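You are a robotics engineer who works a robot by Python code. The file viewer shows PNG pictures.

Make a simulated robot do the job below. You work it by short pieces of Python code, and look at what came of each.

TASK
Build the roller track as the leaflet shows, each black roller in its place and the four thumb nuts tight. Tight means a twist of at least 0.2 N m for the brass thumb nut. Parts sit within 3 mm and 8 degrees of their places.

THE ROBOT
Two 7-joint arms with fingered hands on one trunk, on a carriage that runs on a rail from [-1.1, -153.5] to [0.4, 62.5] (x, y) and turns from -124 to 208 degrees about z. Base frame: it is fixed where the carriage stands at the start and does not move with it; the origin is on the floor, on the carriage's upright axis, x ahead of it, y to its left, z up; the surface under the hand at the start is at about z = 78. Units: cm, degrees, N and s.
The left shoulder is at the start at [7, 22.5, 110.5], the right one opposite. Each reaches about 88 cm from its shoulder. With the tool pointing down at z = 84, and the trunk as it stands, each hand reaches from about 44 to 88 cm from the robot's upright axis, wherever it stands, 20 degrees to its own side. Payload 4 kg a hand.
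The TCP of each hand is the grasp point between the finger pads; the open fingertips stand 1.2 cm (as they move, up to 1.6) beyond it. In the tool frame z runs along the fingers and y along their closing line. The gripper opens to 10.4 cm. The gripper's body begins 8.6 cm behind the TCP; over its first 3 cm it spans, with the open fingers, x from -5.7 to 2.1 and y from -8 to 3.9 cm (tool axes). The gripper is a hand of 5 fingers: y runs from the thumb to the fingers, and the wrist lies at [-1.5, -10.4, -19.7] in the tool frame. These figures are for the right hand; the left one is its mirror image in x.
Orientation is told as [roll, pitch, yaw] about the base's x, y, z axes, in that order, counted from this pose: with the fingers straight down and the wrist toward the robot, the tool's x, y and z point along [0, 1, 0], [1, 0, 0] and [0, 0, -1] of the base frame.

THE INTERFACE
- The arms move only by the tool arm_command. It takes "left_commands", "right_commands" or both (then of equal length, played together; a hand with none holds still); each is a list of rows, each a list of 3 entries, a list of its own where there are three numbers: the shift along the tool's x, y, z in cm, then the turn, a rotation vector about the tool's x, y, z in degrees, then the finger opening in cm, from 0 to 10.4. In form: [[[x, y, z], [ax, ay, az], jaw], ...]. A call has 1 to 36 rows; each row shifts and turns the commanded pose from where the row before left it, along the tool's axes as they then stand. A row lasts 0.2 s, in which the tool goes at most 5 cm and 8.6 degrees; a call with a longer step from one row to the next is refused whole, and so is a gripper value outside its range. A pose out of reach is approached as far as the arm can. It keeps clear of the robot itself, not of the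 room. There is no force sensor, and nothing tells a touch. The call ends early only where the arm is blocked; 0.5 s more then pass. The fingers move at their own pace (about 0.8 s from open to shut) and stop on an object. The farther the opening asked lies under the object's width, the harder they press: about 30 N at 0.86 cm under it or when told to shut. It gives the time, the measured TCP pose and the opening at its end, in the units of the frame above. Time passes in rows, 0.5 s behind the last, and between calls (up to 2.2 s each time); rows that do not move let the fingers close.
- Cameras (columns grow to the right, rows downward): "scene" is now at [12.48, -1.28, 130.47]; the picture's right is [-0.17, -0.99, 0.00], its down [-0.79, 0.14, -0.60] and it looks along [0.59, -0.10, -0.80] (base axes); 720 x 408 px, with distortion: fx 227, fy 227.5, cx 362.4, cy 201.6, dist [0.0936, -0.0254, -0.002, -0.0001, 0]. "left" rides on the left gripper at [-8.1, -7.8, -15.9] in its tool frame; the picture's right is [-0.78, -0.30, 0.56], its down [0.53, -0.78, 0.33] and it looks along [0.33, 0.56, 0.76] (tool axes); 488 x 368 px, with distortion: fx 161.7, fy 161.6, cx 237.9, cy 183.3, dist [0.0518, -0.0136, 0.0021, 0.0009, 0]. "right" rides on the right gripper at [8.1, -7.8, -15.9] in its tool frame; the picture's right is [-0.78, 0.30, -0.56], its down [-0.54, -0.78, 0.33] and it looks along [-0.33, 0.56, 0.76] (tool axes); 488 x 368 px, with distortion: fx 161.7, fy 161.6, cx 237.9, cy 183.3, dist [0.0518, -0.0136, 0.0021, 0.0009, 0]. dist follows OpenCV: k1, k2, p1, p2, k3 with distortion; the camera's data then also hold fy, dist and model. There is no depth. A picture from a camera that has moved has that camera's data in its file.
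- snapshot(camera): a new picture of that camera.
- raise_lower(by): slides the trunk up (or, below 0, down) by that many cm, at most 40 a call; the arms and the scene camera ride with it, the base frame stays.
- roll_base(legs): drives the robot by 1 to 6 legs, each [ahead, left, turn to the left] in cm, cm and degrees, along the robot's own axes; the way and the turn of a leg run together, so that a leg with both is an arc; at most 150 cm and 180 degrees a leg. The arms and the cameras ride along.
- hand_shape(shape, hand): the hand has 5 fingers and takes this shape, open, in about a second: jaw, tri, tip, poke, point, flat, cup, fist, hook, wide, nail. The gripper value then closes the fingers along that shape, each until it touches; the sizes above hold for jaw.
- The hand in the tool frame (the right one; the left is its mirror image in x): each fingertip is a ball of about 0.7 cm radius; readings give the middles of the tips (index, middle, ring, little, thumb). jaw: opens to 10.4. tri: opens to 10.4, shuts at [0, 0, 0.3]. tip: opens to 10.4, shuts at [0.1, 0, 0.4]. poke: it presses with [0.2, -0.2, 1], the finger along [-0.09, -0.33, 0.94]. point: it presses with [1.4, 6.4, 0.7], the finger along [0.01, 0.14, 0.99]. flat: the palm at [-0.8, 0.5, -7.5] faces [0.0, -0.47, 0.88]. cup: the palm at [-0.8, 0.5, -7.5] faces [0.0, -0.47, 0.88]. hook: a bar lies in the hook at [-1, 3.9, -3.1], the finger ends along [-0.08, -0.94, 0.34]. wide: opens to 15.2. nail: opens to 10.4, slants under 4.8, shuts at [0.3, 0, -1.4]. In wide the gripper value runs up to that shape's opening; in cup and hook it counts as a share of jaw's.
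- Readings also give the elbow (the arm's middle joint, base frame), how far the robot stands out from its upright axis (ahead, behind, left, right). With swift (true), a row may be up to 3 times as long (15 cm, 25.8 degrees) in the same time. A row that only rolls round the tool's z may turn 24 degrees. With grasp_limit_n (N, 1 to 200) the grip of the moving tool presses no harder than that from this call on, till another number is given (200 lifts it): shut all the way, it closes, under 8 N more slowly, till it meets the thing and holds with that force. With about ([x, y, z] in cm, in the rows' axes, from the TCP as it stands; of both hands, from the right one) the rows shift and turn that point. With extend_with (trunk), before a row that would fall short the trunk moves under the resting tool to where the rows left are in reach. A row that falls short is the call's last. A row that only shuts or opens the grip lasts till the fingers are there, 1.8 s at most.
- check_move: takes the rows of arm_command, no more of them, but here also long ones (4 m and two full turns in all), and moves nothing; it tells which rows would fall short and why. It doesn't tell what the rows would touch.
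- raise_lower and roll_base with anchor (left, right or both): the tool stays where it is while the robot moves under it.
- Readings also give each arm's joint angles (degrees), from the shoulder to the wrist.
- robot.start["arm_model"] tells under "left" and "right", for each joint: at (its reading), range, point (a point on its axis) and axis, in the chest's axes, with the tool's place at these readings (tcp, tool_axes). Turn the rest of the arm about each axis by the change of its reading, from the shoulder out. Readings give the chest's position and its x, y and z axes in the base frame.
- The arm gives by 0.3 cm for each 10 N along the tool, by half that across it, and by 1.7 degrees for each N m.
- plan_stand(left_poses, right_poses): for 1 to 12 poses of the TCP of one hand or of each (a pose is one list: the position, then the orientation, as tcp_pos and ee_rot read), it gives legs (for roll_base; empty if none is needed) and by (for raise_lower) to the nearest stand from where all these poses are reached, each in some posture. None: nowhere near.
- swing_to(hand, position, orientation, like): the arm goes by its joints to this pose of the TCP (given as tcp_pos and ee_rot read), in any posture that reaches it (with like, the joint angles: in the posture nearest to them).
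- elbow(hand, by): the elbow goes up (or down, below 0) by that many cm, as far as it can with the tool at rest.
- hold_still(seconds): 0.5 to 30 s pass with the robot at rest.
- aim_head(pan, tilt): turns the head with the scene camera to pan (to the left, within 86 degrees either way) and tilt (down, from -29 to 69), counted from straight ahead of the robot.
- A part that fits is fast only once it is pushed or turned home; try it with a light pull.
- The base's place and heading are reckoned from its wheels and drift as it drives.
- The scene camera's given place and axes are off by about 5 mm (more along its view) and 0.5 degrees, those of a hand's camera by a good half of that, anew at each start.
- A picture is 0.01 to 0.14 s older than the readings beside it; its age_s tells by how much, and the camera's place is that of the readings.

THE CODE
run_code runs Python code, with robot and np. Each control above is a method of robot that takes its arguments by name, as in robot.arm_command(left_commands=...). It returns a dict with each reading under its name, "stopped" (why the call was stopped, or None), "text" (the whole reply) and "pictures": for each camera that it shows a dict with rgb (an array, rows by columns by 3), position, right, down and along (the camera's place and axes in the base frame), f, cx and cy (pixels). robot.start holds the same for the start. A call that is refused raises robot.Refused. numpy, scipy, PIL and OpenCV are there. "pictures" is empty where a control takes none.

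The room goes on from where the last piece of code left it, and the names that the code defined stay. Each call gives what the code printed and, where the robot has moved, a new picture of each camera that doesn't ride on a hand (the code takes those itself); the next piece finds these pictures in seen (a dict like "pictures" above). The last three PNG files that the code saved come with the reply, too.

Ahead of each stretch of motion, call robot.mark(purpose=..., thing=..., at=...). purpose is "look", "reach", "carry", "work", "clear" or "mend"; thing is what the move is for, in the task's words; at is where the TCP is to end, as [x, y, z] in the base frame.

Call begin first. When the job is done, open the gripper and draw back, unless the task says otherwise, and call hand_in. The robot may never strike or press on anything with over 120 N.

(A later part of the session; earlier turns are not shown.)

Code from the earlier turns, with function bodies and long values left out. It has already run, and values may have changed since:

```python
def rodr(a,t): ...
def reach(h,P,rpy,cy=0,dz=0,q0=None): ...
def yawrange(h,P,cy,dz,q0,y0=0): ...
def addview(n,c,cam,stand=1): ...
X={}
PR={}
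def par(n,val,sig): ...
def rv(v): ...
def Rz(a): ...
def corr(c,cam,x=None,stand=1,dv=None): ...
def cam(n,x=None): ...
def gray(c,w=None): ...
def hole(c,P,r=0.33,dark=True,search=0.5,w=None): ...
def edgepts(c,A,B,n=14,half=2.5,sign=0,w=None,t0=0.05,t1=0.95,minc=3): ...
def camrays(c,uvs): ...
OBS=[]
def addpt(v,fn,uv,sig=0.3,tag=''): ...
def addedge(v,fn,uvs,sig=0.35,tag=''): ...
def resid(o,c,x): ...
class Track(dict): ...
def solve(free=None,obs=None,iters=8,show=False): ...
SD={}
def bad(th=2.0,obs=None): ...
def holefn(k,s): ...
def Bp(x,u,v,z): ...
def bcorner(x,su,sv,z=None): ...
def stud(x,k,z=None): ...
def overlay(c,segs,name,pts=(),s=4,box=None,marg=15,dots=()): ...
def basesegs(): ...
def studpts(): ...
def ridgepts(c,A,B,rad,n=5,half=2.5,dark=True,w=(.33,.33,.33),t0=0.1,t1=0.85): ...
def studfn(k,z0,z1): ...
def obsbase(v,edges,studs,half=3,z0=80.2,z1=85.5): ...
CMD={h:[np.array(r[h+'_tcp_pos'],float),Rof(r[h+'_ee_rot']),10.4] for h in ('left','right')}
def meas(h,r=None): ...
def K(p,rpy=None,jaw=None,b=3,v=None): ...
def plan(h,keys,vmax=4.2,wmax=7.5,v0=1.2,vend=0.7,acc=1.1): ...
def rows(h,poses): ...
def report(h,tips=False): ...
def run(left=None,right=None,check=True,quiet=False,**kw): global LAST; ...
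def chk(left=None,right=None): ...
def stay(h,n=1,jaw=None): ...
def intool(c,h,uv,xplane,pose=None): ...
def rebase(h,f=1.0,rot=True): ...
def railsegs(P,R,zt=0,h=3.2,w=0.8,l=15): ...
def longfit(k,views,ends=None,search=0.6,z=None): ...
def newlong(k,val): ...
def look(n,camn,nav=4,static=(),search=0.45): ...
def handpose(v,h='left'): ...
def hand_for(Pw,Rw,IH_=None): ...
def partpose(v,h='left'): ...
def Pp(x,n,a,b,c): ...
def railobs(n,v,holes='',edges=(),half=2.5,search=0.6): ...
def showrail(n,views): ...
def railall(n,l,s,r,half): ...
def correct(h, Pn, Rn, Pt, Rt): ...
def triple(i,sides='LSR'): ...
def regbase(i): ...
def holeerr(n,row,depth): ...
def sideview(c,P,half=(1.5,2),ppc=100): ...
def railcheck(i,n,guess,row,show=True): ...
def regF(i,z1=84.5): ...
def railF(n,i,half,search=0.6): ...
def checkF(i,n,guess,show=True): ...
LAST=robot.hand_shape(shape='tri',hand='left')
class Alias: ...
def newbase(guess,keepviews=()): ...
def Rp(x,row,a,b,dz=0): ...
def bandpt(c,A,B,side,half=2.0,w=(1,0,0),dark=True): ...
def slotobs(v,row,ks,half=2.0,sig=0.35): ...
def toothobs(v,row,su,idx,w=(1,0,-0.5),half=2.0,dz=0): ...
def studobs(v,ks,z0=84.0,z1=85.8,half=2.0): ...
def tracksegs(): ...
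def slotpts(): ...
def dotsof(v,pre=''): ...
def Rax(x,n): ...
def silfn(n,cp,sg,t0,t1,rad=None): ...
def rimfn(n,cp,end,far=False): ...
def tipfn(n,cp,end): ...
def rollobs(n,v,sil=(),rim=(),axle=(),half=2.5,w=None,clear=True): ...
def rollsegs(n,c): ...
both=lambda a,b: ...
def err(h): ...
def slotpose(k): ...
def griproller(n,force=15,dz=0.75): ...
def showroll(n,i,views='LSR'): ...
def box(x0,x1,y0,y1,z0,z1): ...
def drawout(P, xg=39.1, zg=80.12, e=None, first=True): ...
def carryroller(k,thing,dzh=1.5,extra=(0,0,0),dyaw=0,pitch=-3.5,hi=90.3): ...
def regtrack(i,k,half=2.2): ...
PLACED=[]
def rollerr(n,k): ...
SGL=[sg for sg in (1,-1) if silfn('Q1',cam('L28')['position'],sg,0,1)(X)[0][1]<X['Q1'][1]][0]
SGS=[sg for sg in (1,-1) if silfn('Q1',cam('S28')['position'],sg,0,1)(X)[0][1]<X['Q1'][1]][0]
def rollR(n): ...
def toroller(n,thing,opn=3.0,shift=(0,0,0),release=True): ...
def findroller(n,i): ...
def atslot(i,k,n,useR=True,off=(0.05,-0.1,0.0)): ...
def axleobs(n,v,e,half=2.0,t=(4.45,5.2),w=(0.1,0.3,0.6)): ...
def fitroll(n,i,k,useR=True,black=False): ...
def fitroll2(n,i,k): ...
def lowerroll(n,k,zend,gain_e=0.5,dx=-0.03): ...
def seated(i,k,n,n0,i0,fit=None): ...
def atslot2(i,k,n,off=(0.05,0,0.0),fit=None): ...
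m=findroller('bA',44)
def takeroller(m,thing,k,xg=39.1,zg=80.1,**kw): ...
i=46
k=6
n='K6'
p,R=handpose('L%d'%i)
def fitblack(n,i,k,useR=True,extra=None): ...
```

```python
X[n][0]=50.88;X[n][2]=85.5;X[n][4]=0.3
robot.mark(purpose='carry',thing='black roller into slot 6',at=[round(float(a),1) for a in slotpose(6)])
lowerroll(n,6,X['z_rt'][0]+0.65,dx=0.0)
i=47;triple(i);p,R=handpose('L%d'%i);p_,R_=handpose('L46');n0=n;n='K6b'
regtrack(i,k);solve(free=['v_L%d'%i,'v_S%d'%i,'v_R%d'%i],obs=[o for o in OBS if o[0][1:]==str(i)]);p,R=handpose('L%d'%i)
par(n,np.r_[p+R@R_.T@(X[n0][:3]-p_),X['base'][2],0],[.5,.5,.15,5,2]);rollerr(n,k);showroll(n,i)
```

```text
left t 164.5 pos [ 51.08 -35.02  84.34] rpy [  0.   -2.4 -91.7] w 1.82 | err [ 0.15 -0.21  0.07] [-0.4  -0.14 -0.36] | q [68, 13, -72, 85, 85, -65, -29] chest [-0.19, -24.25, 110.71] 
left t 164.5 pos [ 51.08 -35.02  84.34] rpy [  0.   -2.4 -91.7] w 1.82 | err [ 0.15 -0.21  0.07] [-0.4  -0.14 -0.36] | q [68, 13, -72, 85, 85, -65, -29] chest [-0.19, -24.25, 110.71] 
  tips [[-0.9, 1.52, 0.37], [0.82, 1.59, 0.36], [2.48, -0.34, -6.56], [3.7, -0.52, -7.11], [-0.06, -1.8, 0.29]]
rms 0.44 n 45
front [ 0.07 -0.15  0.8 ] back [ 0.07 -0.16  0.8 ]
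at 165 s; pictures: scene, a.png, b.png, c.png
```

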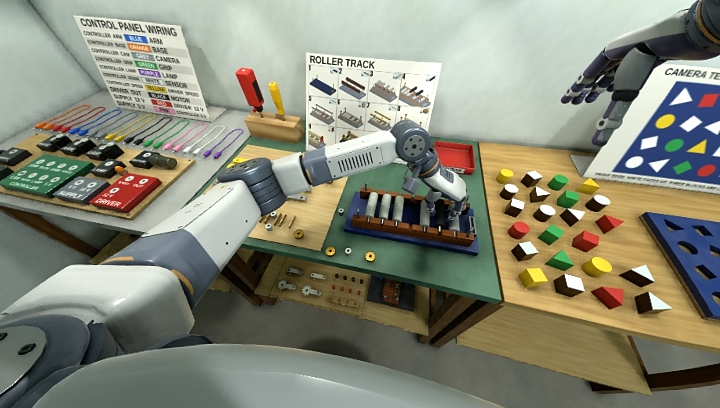

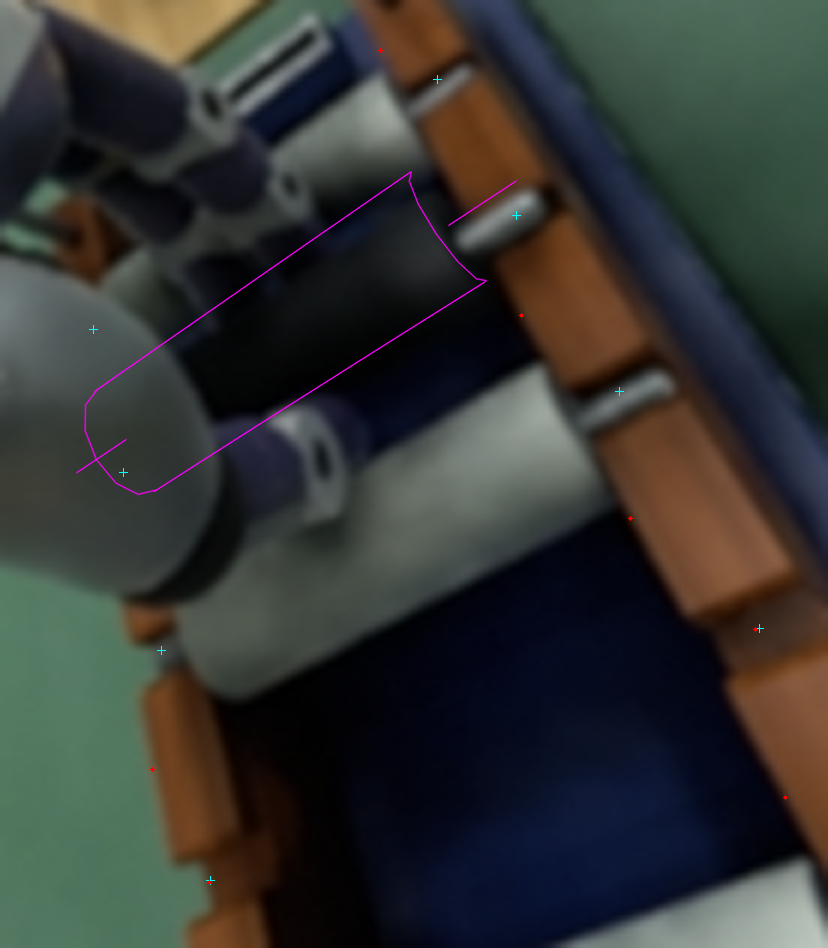

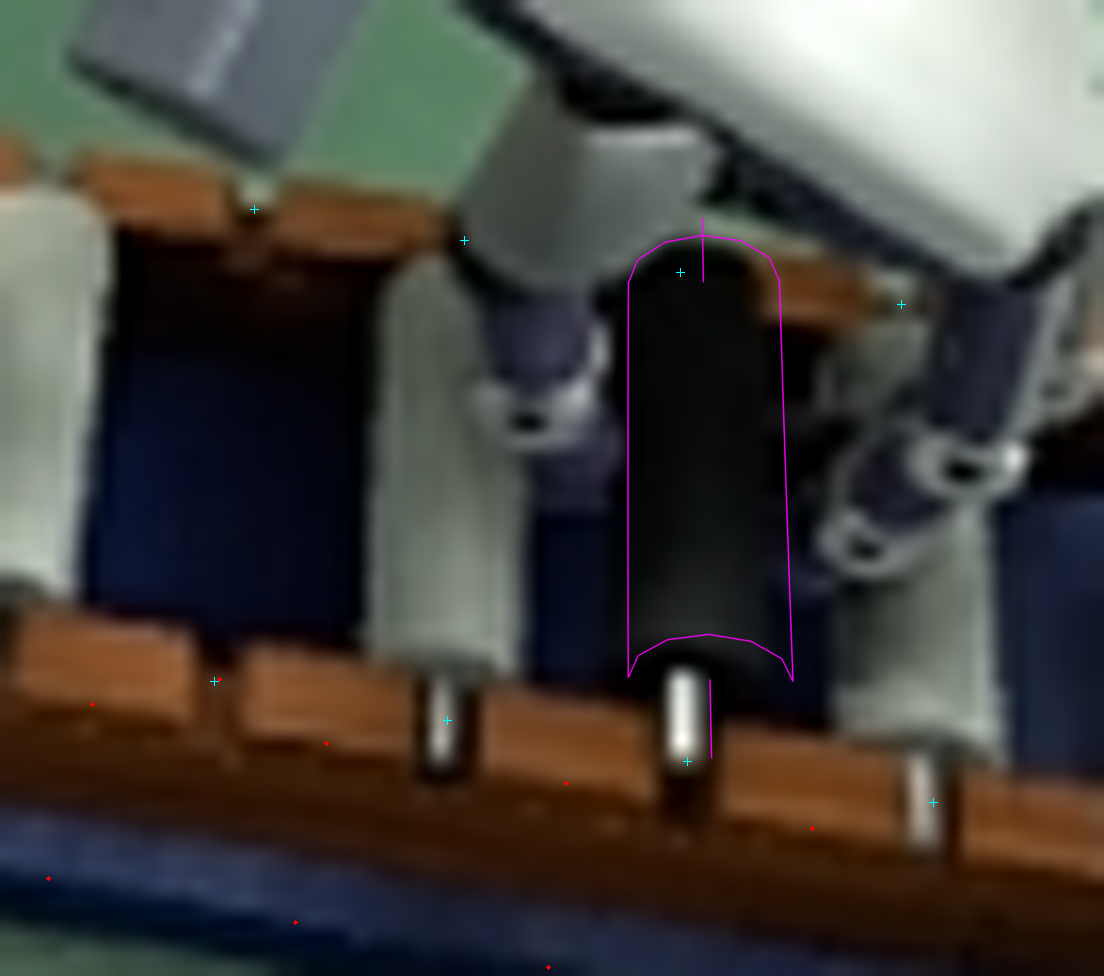

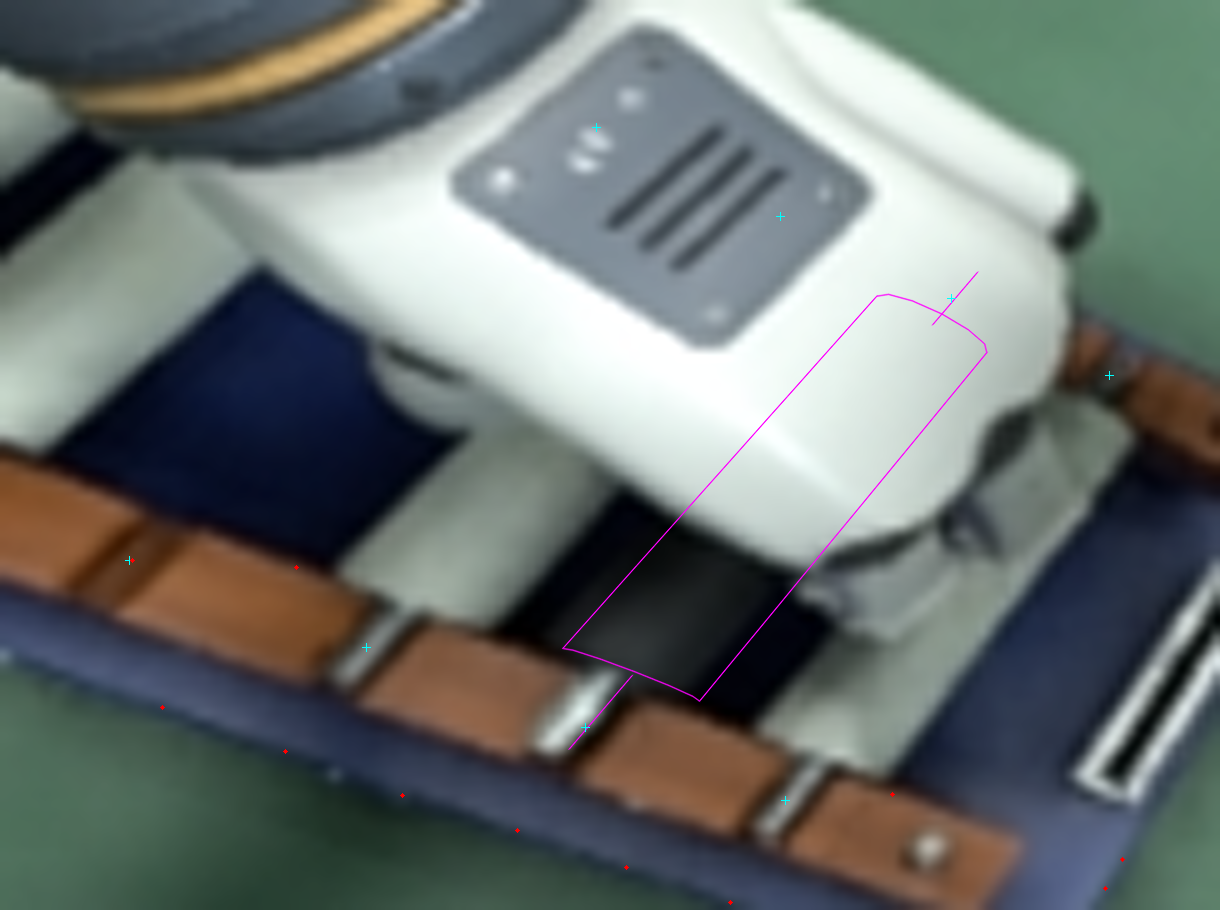

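```python
X[n][1]+=0.3;PR[n]=(X[n].copy(),PR[n][1])
print([X['v_'+s+str(i)] for s in 'LSR'])
fitblack(n,i,k);bad(1.5,obs=[o for o in OBS if o[5].startswith(n+'_')]);showroll(n,i)
```

```text
[array([ 0.02, -0.07,  0.04, -0.04, -0.03, -0.01]), array([ 0.01,  0.01,  0.  ,  0.01, -0.02,  0.01]), array([ 0.  , -0.03,  0.01, -0.04, -0.  ,  0.01])]
rms 0.56 n 7
rms 0.51 n 6
rms 0.54 n 6
[ 51.02 -34.77  84.21   0.44   2.08] [0.06 0.05 0.12 0.68 1.44]
front [-0.02  0.2   0.48] back [-0.03  0.15  0.85]
at 165 s; pictures: a.png, b.png, c.png
```

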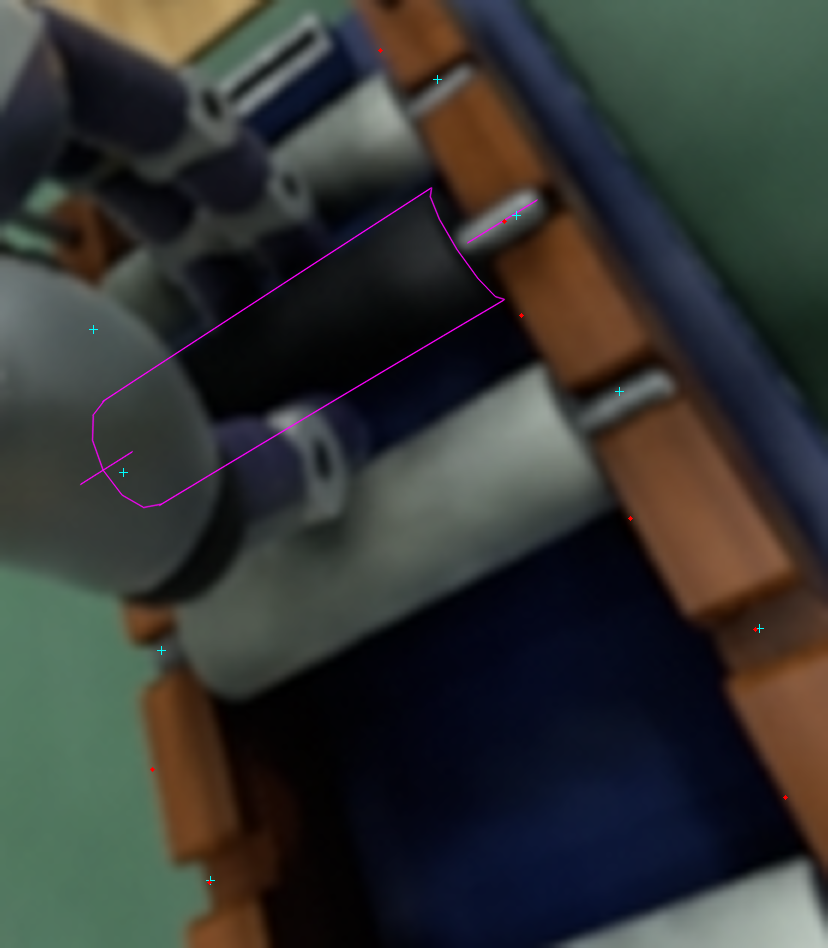

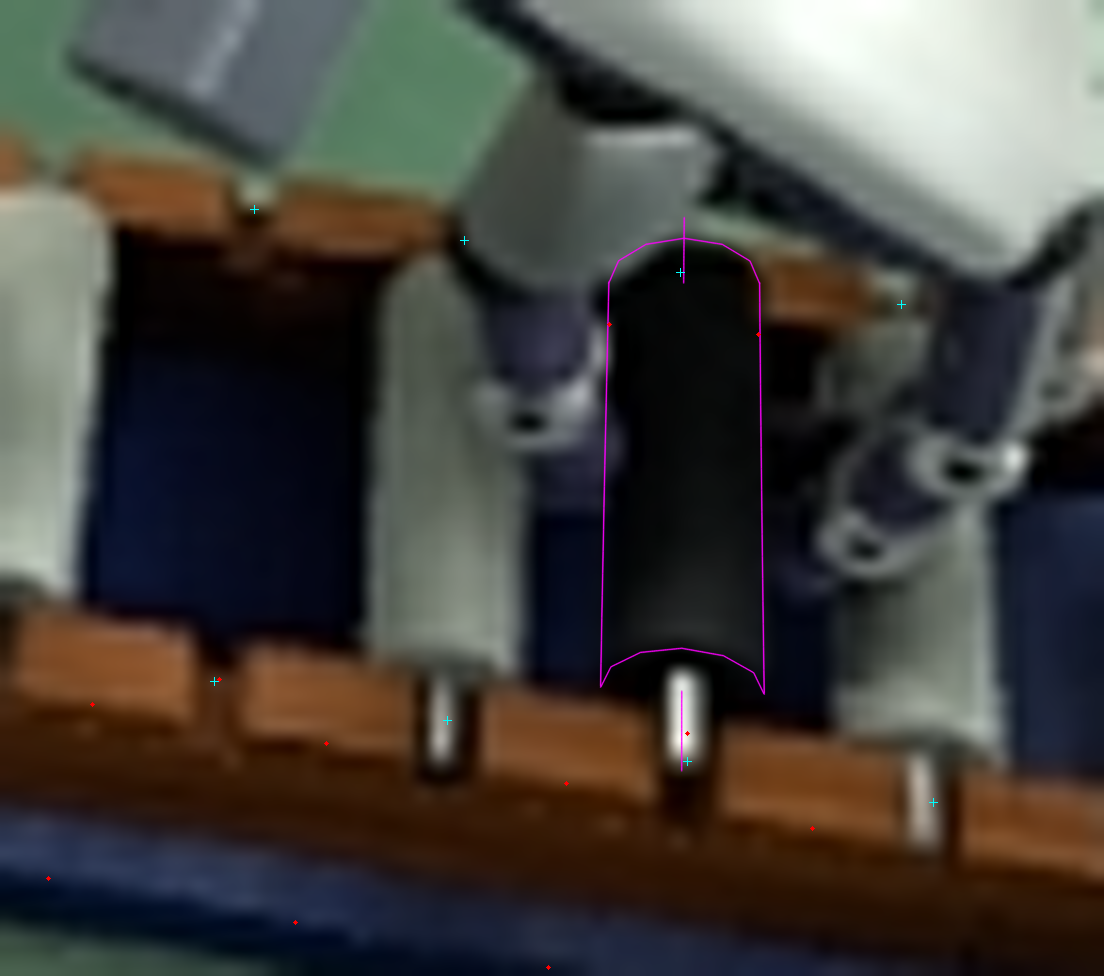

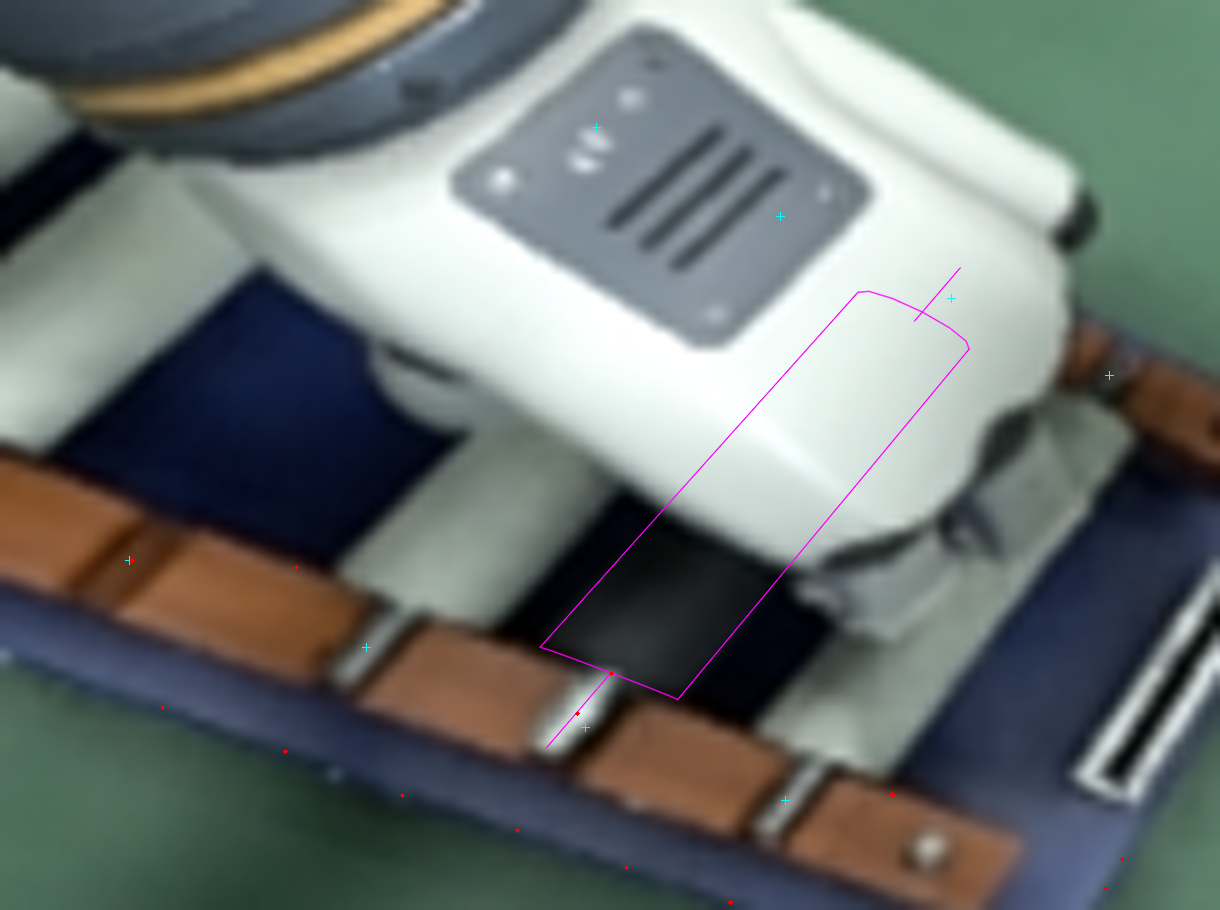

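```python
p0,R_=CMD['left'][0].copy(),CMD['left'][1]
A=p0+[0,-0.16,-0.2]
run([(A,R_,0.0),(A,R_,2.65)],quiet=True);report('left',True)
i=48;triple(i);p,R=handpose('L%d'%i);n='K6c'
regtrack(i,k);solve(free=['v_L%d'%i,'v_S%d'%i,'v_R%d'%i],obs=[o for o in OBS if o[0][1:]==str(i)])
par(n,np.r_[slotpose(6)+[0,0,-0.4],X['base'][2],0],[.5,.5,.15,5,2]);rollerr(n,k);showroll(n,i)
```

```text
left t 166.0 pos [ 51.12 -35.16  84.23] rpy [  0.2  -2.6 -91.7] w 2.72 | err [ 0.19 -0.19  0.16] [-0.6  -0.33 -0.35] | q [68, 13, -72, 84, 85, -65, -29] chest [-0.23, -24.23, 110.71] 
  tips [[-0.87, 2.05, 0.4], [0.88, 1.84, 0.24], [2.48, -0.34, -6.56], [3.7, -0.52, -7.11], [0.03, -2.03, 0.13]]
rms 0.55 n 45
front [-0.    0.01 -0.4 ] back [ 0.   -0.01 -0.4 ]
at 166 s; pictures: scene, a.png, b.png, c.png
```

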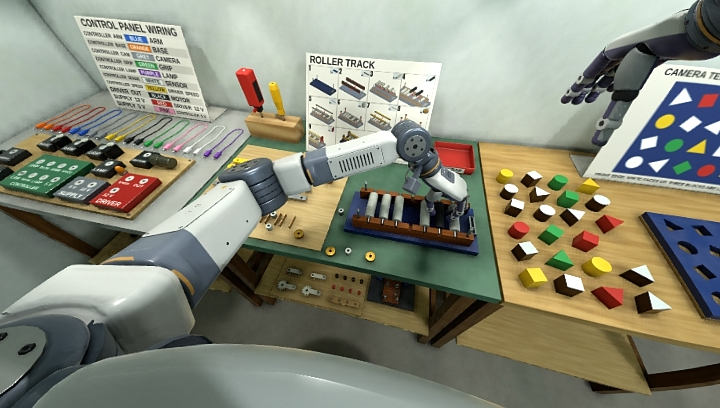

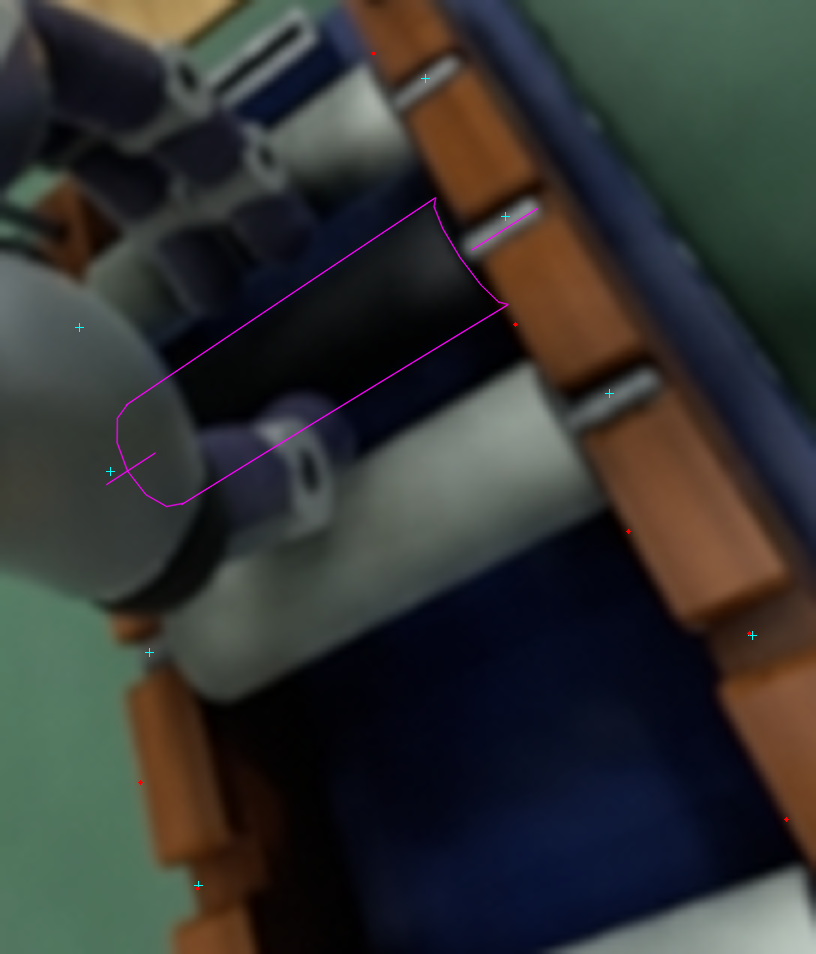

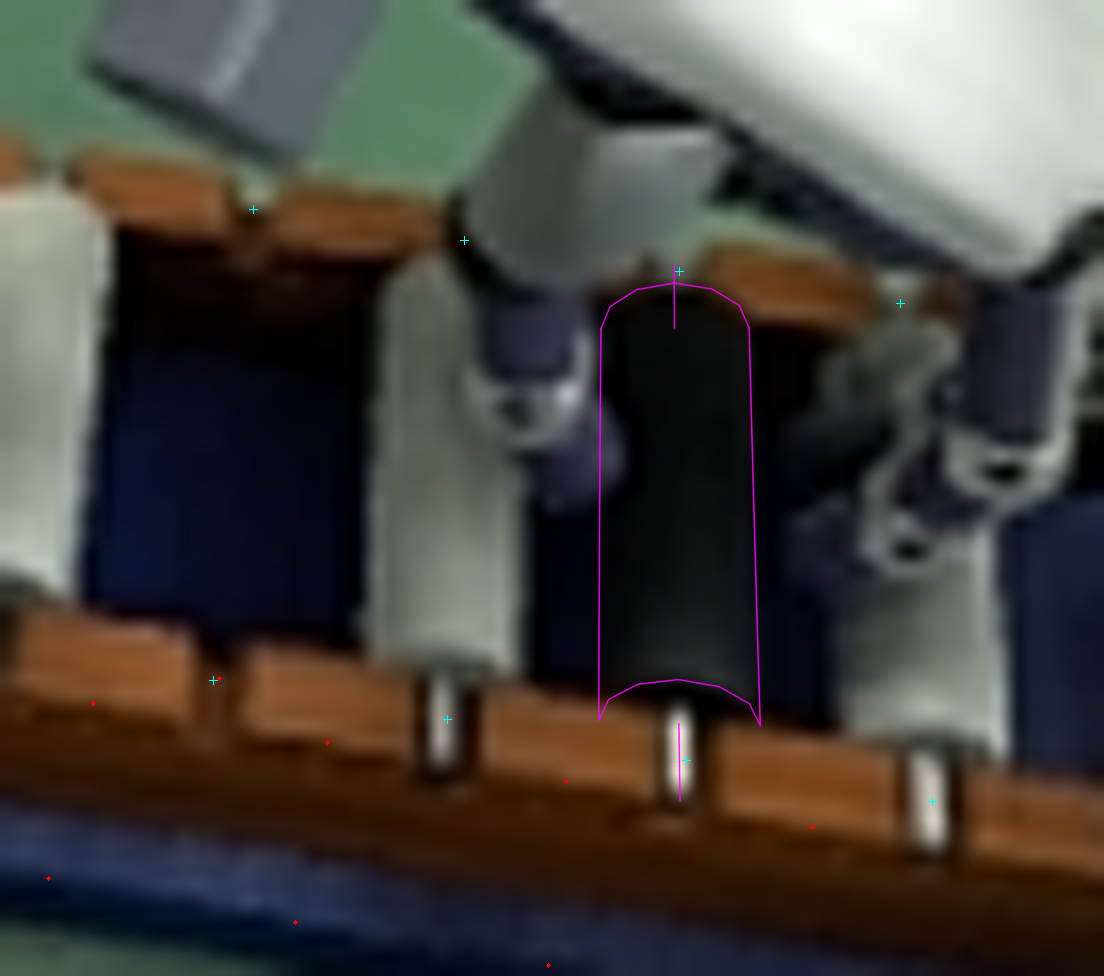

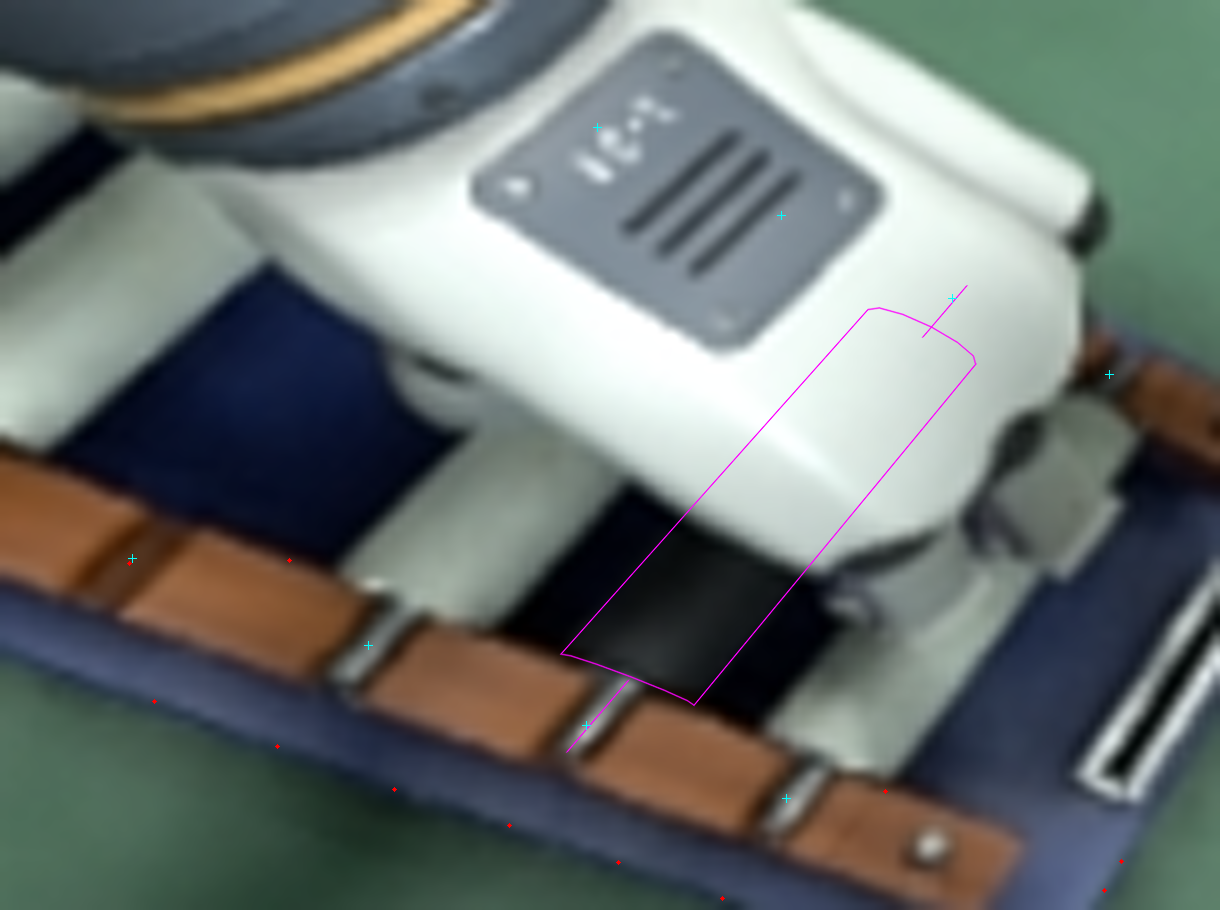

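```python
PLACED.append(6)
OBS[:]=[o for o in OBS if o[0][1:] not in ('46','47','48')]
X['bB'][:2]=[43.45,27.0]
toroller('bB','second black roller',release=False)
m=findroller('bB',49)
```

```text
21 rows: every row is in reach
left fingertips at the last pose, as now bent (base frame): [[42.6, 24.9, 83.0], [44.5, 25.0, 83.1], [46.0, 27.7, 89.8], [47.2, 27.8, 90.3], [43.5, 29.0, 82.9]]
left t 171.2 pos [43.25 26.66 83.04] rpy [  0.1  -3.6 -90.5] w 2.91 | err [-0.02 -0.32 -0.47] [-0.1  -0.1  -0.09] | q [46, 78, -50, 71, 123, -92, -101] chest [-0.1, -24.19, 110.71] 
rms 0.0 n 1
rms 0.0 n 1
bB [43.45 27.   79.94 -0.02  0.  ] -> [43.45 27.   79.94 -0.02  0.  ] [1.   0.08 0.03 1.   0.05]
at 171 s; pictures: scene, a.png, b.png
```

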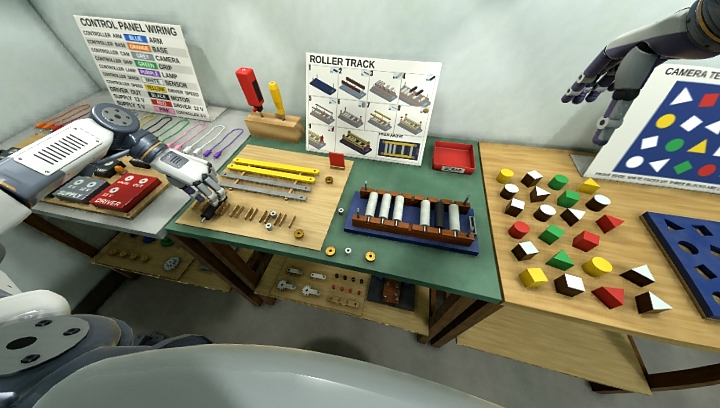

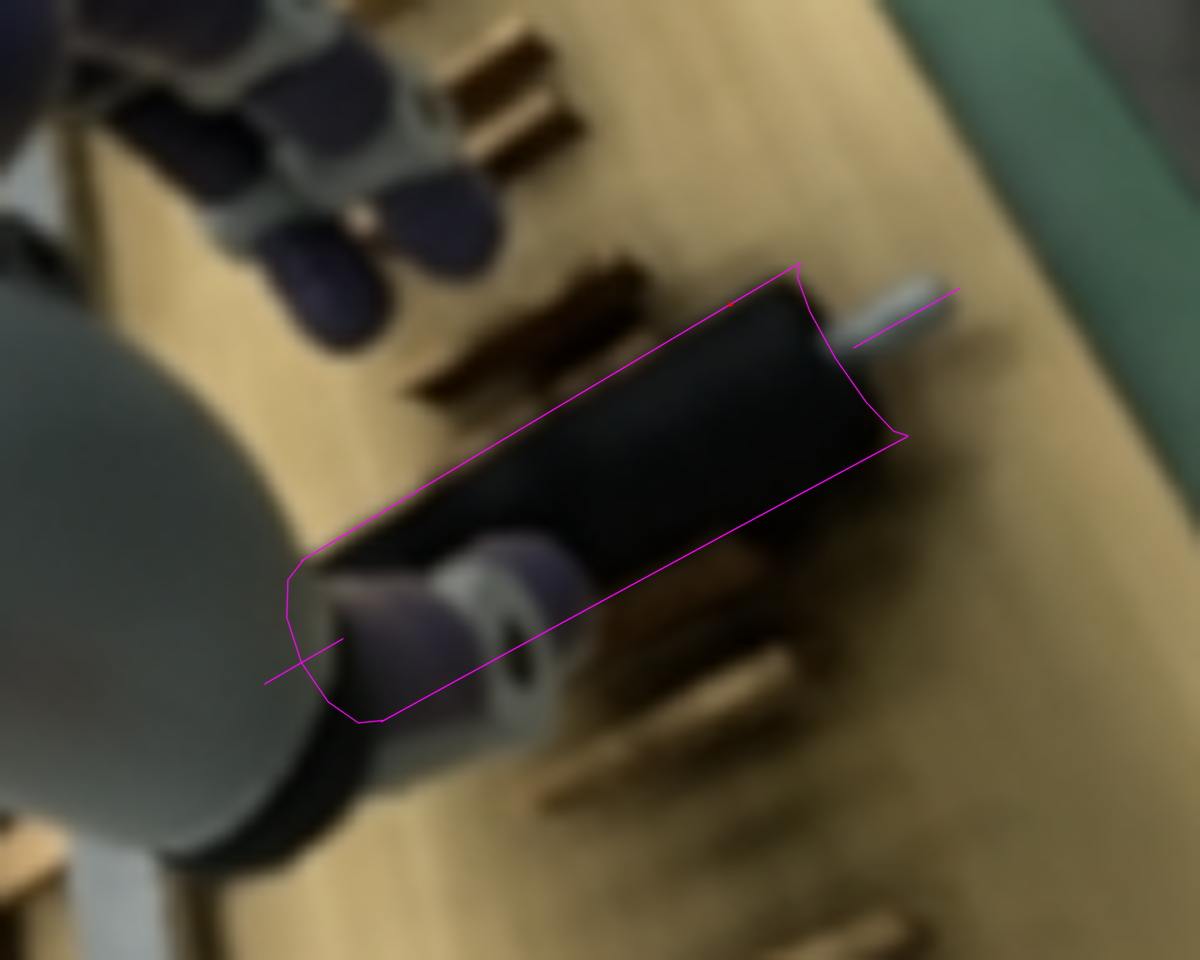

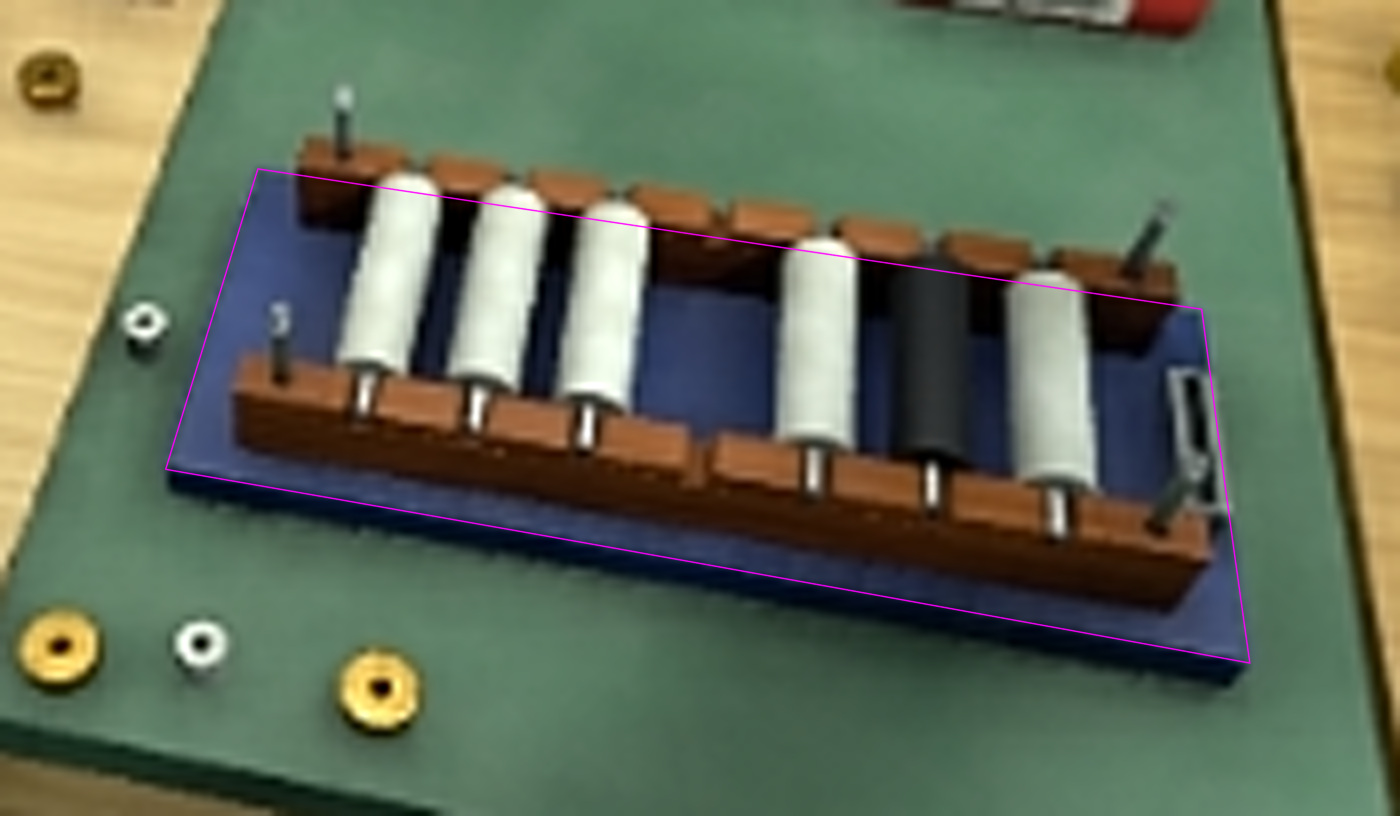

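```python
X[m][:2]=[43.58,27.03]
takeroller(m,'second black roller',4,extra=(0.0,0.05,0.3),dyaw=-1.5,pitch=-2)
i=50;k=4;n='K4'
triple(i);p,R=handpose('L%d'%i);regtrack(i,k);solve(free=['v_L%d'%i,'v_S%d'%i,'v_R%d'%i],obs=[o for o in OBS if o[0][1:]==str(i)])
bad(obs=[o for o in OBS if o[0][1:]==str(i)])
print([X['v_'+s+str(i)] for s in 'LSR'])
p,R=handpose('L%d'%i)
par(n,np.r_[p+np.array([0.0,0.15,-0.05]),X['base'][2],0],[.5,.5,.15,5,2]);rollerr(n,k);showroll(n,i)
```

```text
left t 175.0 pos [39.22 26.92 80.1 ] rpy [  0.1  -3.6 -90.4] w 2.85 | err [ 0.18 -0.2  -0.35] [-0.1  -0.1   0.01] | q [41, 85, -56, 77, 130, -84, -107] chest [-0.13, -24.21, 110.49] 
left t 175.0 pos [39.22 26.92 80.1 ] rpy [  0.1  -3.6 -90.4] w 2.85 | err [ 0.18 -0.2  -0.35] [-0.1  -0.1   0.01] | q [41, 85, -56, 77, 130, -84, -107] chest [-0.13, -24.21, 110.49] 
  tips [[-0.91, 2.02, 0.24], [0.94, 2.1, 0.29], [2.51, -0.64, -5.43], [3.67, -0.8, -6.15], [0.06, -2.18, 0.34]]
width 2.19
21 rows: every row is in reach
left fingertips at the last pose, as now bent (base frame): [[49.9, -29.5, 85.2], [51.7, -29.5, 85.2], [53.4, -26.8, 91.3], [54.5, -26.7, 91.9], [50.9, -26.1, 85.3]]
left t 180.6 pos [ 50.67 -28.12  85.55] rpy [  0.   -2.3 -90.8] w 2.1 | err [-0.1  -0.49  0.03] [-0.3   0.    0.06] | q [66, 23, -67, 93, 87, -69, -30] chest [-0.23, -24.23, 110.63] 
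left t 180.6 pos [ 50.67 -28.12  85.55] rpy [  0.   -2.3 -90.8] w 2.1 | err [-0.1  -0.49  0.03] [-0.3   0.    0.06] | q [66, 23, -67, 93, 87, -69, -30] chest [-0.23, -24.23, 110.63] 
  tips [[-0.87, 1.66, 0.24], [0.87, 1.72, 0.27], [2.54, -0.39, -6.61], [3.66, -0.67, -7.01], [0.01, -1.68, 0.16]]
rms 0.39 n 43
[array([-0.03, -0.  ,  0.  , -0.  ,  0.01,  0.01]), array([ 0.  , -0.  ,  0.01, -0.  , -0.01,  0.  ]), array([-0.01,  0.02,  0.  ,  0.03,  0.02,  0.01])]
front [-0.33 -0.18  1.96] back [-0.33 -0.19  1.96]
at 181 s; pictures: scene, a.png, b.png, c.png
```

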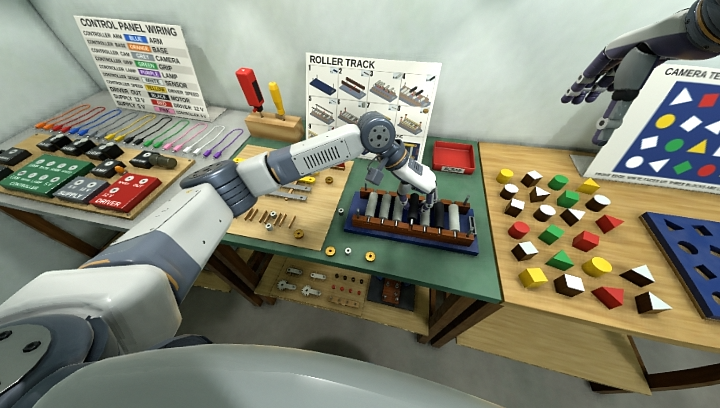

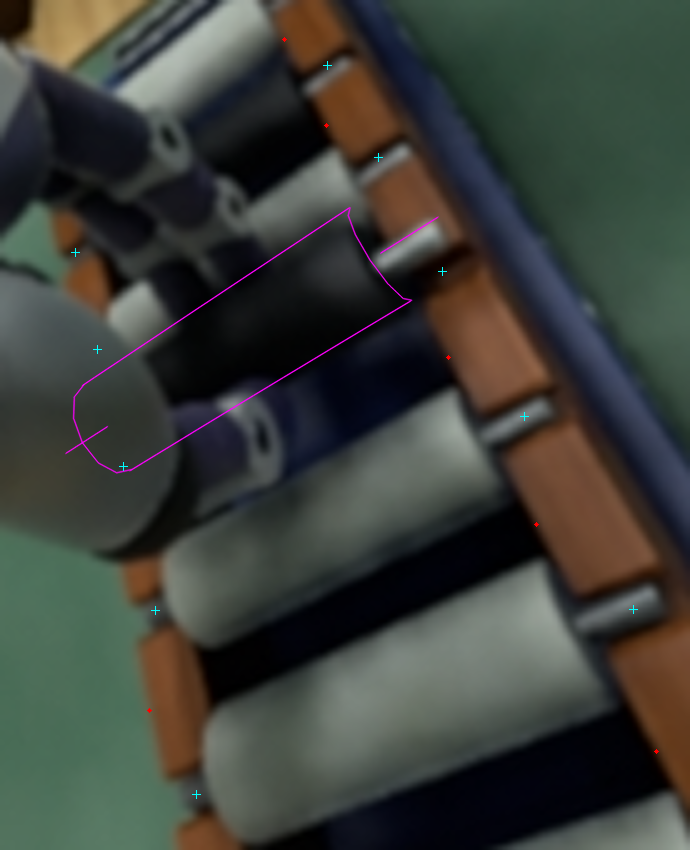

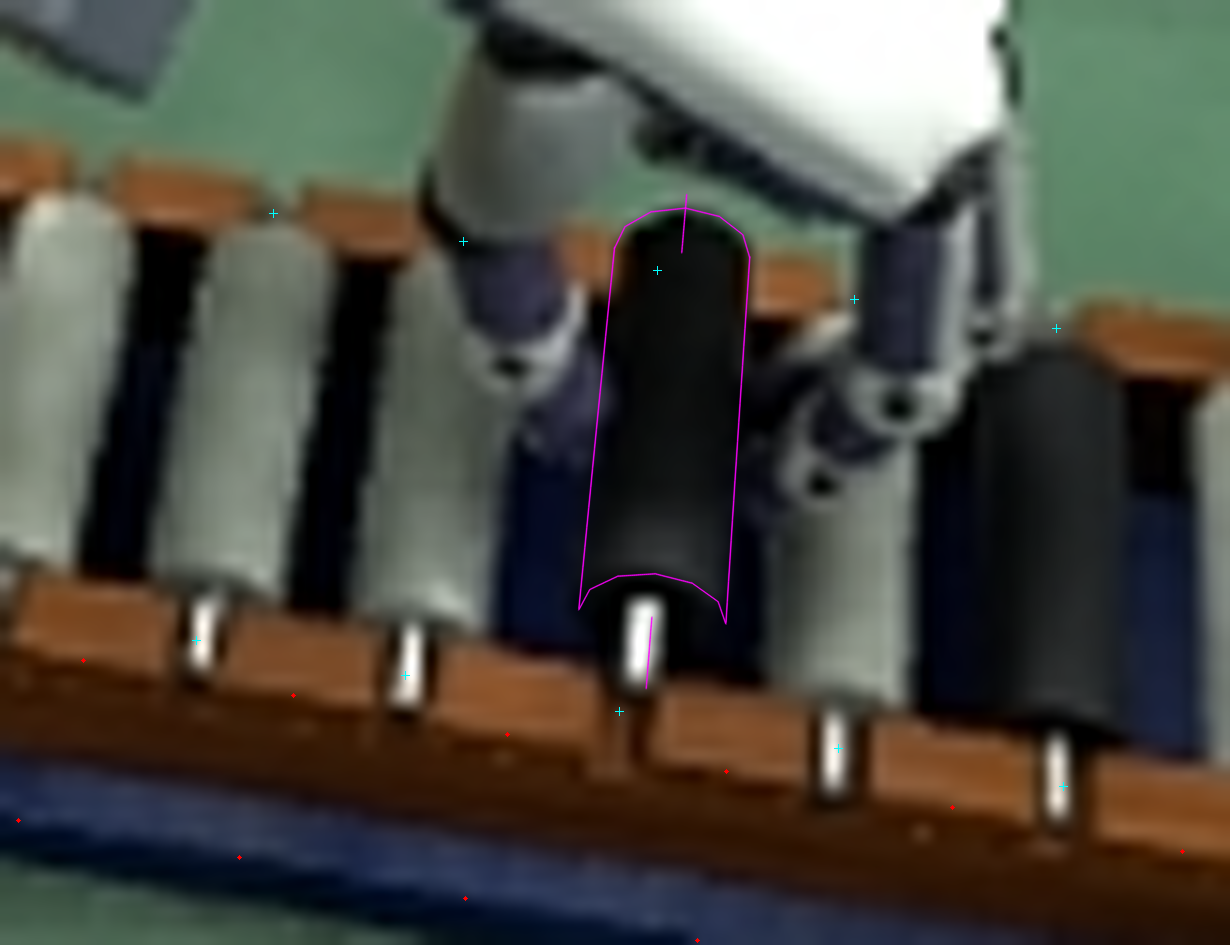

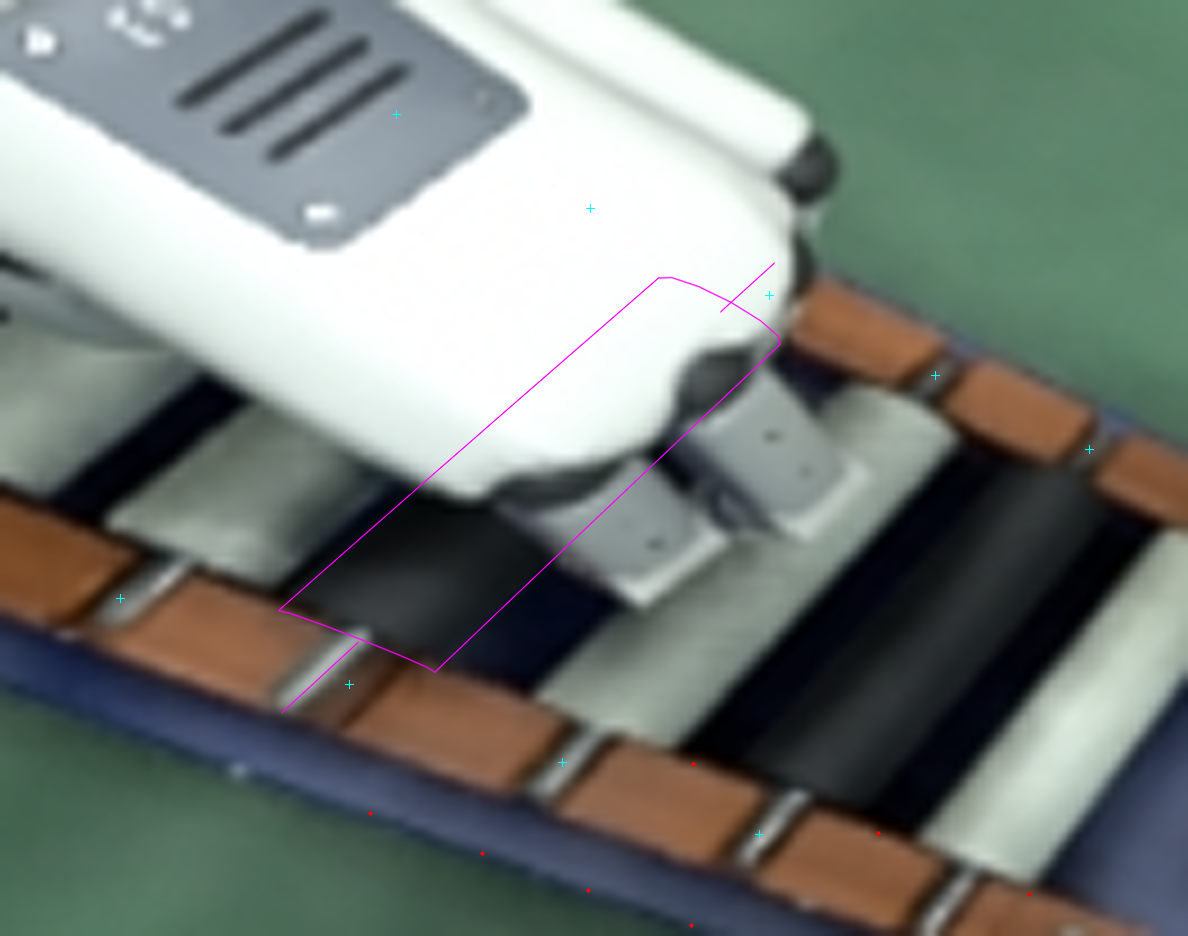

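```python
fitblack(n,i,k)
X[n][0]=0.5*X[n][0]+0.5*(slotpose(4)[0]-0.24);X[n][4]*=0.3;rollerr(n,k)
lowerroll(n,4,X['z_rt'][0]+0.62,dx=0.0)
i=51;triple(i);p_,R_=handpose('L50');n0=n;n='K4b'
regtrack(i,k);solve(free=['v_L%d'%i,'v_S%d'%i,'v_R%d'%i],obs=[o for o in OBS if o[0][1:]==str(i)]);p,R=handpose('L%d'%i)
par(n,np.r_[p+R@R_.T@(X[n0][:3]-p_),X['base'][2],0],[.5,.5,.15,5,2]);rollerr(n,k);fitblack(n,i,k);showroll(n,i)
```

```text
rms 0.88 n 7
rms 0.77 n 7
rms 0.75 n 8
[ 50.73 -27.93  85.44  -1.61   0.91] [0.05 0.04 0.11 0.54 1.38]
front [-0.23  0.06  1.82] back [-0.24 -0.35  1.98]
front [-0.24  0.06  1.87] back [-0.24 -0.35  1.92]
left t 181.5 pos [ 50.94 -27.73  84.32] rpy [  0.   -2.4 -88.7] w 2.11 | err [-0.07 -0.25  0.08] [-0.4  -0.15 -0.09] | q [64, 24, -67, 93, 85, -67, -29] chest [-0.25, -24.15, 110.68] 
left t 181.5 pos [ 50.94 -27.73  84.32] rpy [  0.   -2.4 -88.7] w 2.11 | err [-0.07 -0.25  0.08] [-0.4  -0.15 -0.09] | q [64, 24, -67, 93, 85, -67, -29] chest [-0.25, -24.15, 110.68] 
  tips [[-0.87, 1.66, 0.24], [0.87, 1.72, 0.27], [2.54, -0.39, -6.61], [3.66, -0.67, -7.01], [0.01, -1.64, 0.33]]
rms 0.39 n 43
front [-0.02  0.25  0.61] back [-0.02  0.24  0.61]
rms 1.57 n 5
rms 1.33 n 6
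rms 0.28 n 5
[ 50.94 -27.48  84.02   4.23   1.88] [0.05 0.07 0.12 0.81 1.4 ]
front [-0.01 -0.    0.31] back [-0.04  0.61  0.64]
at 182 s; pictures: scene, a.png, b.png, c.png
```

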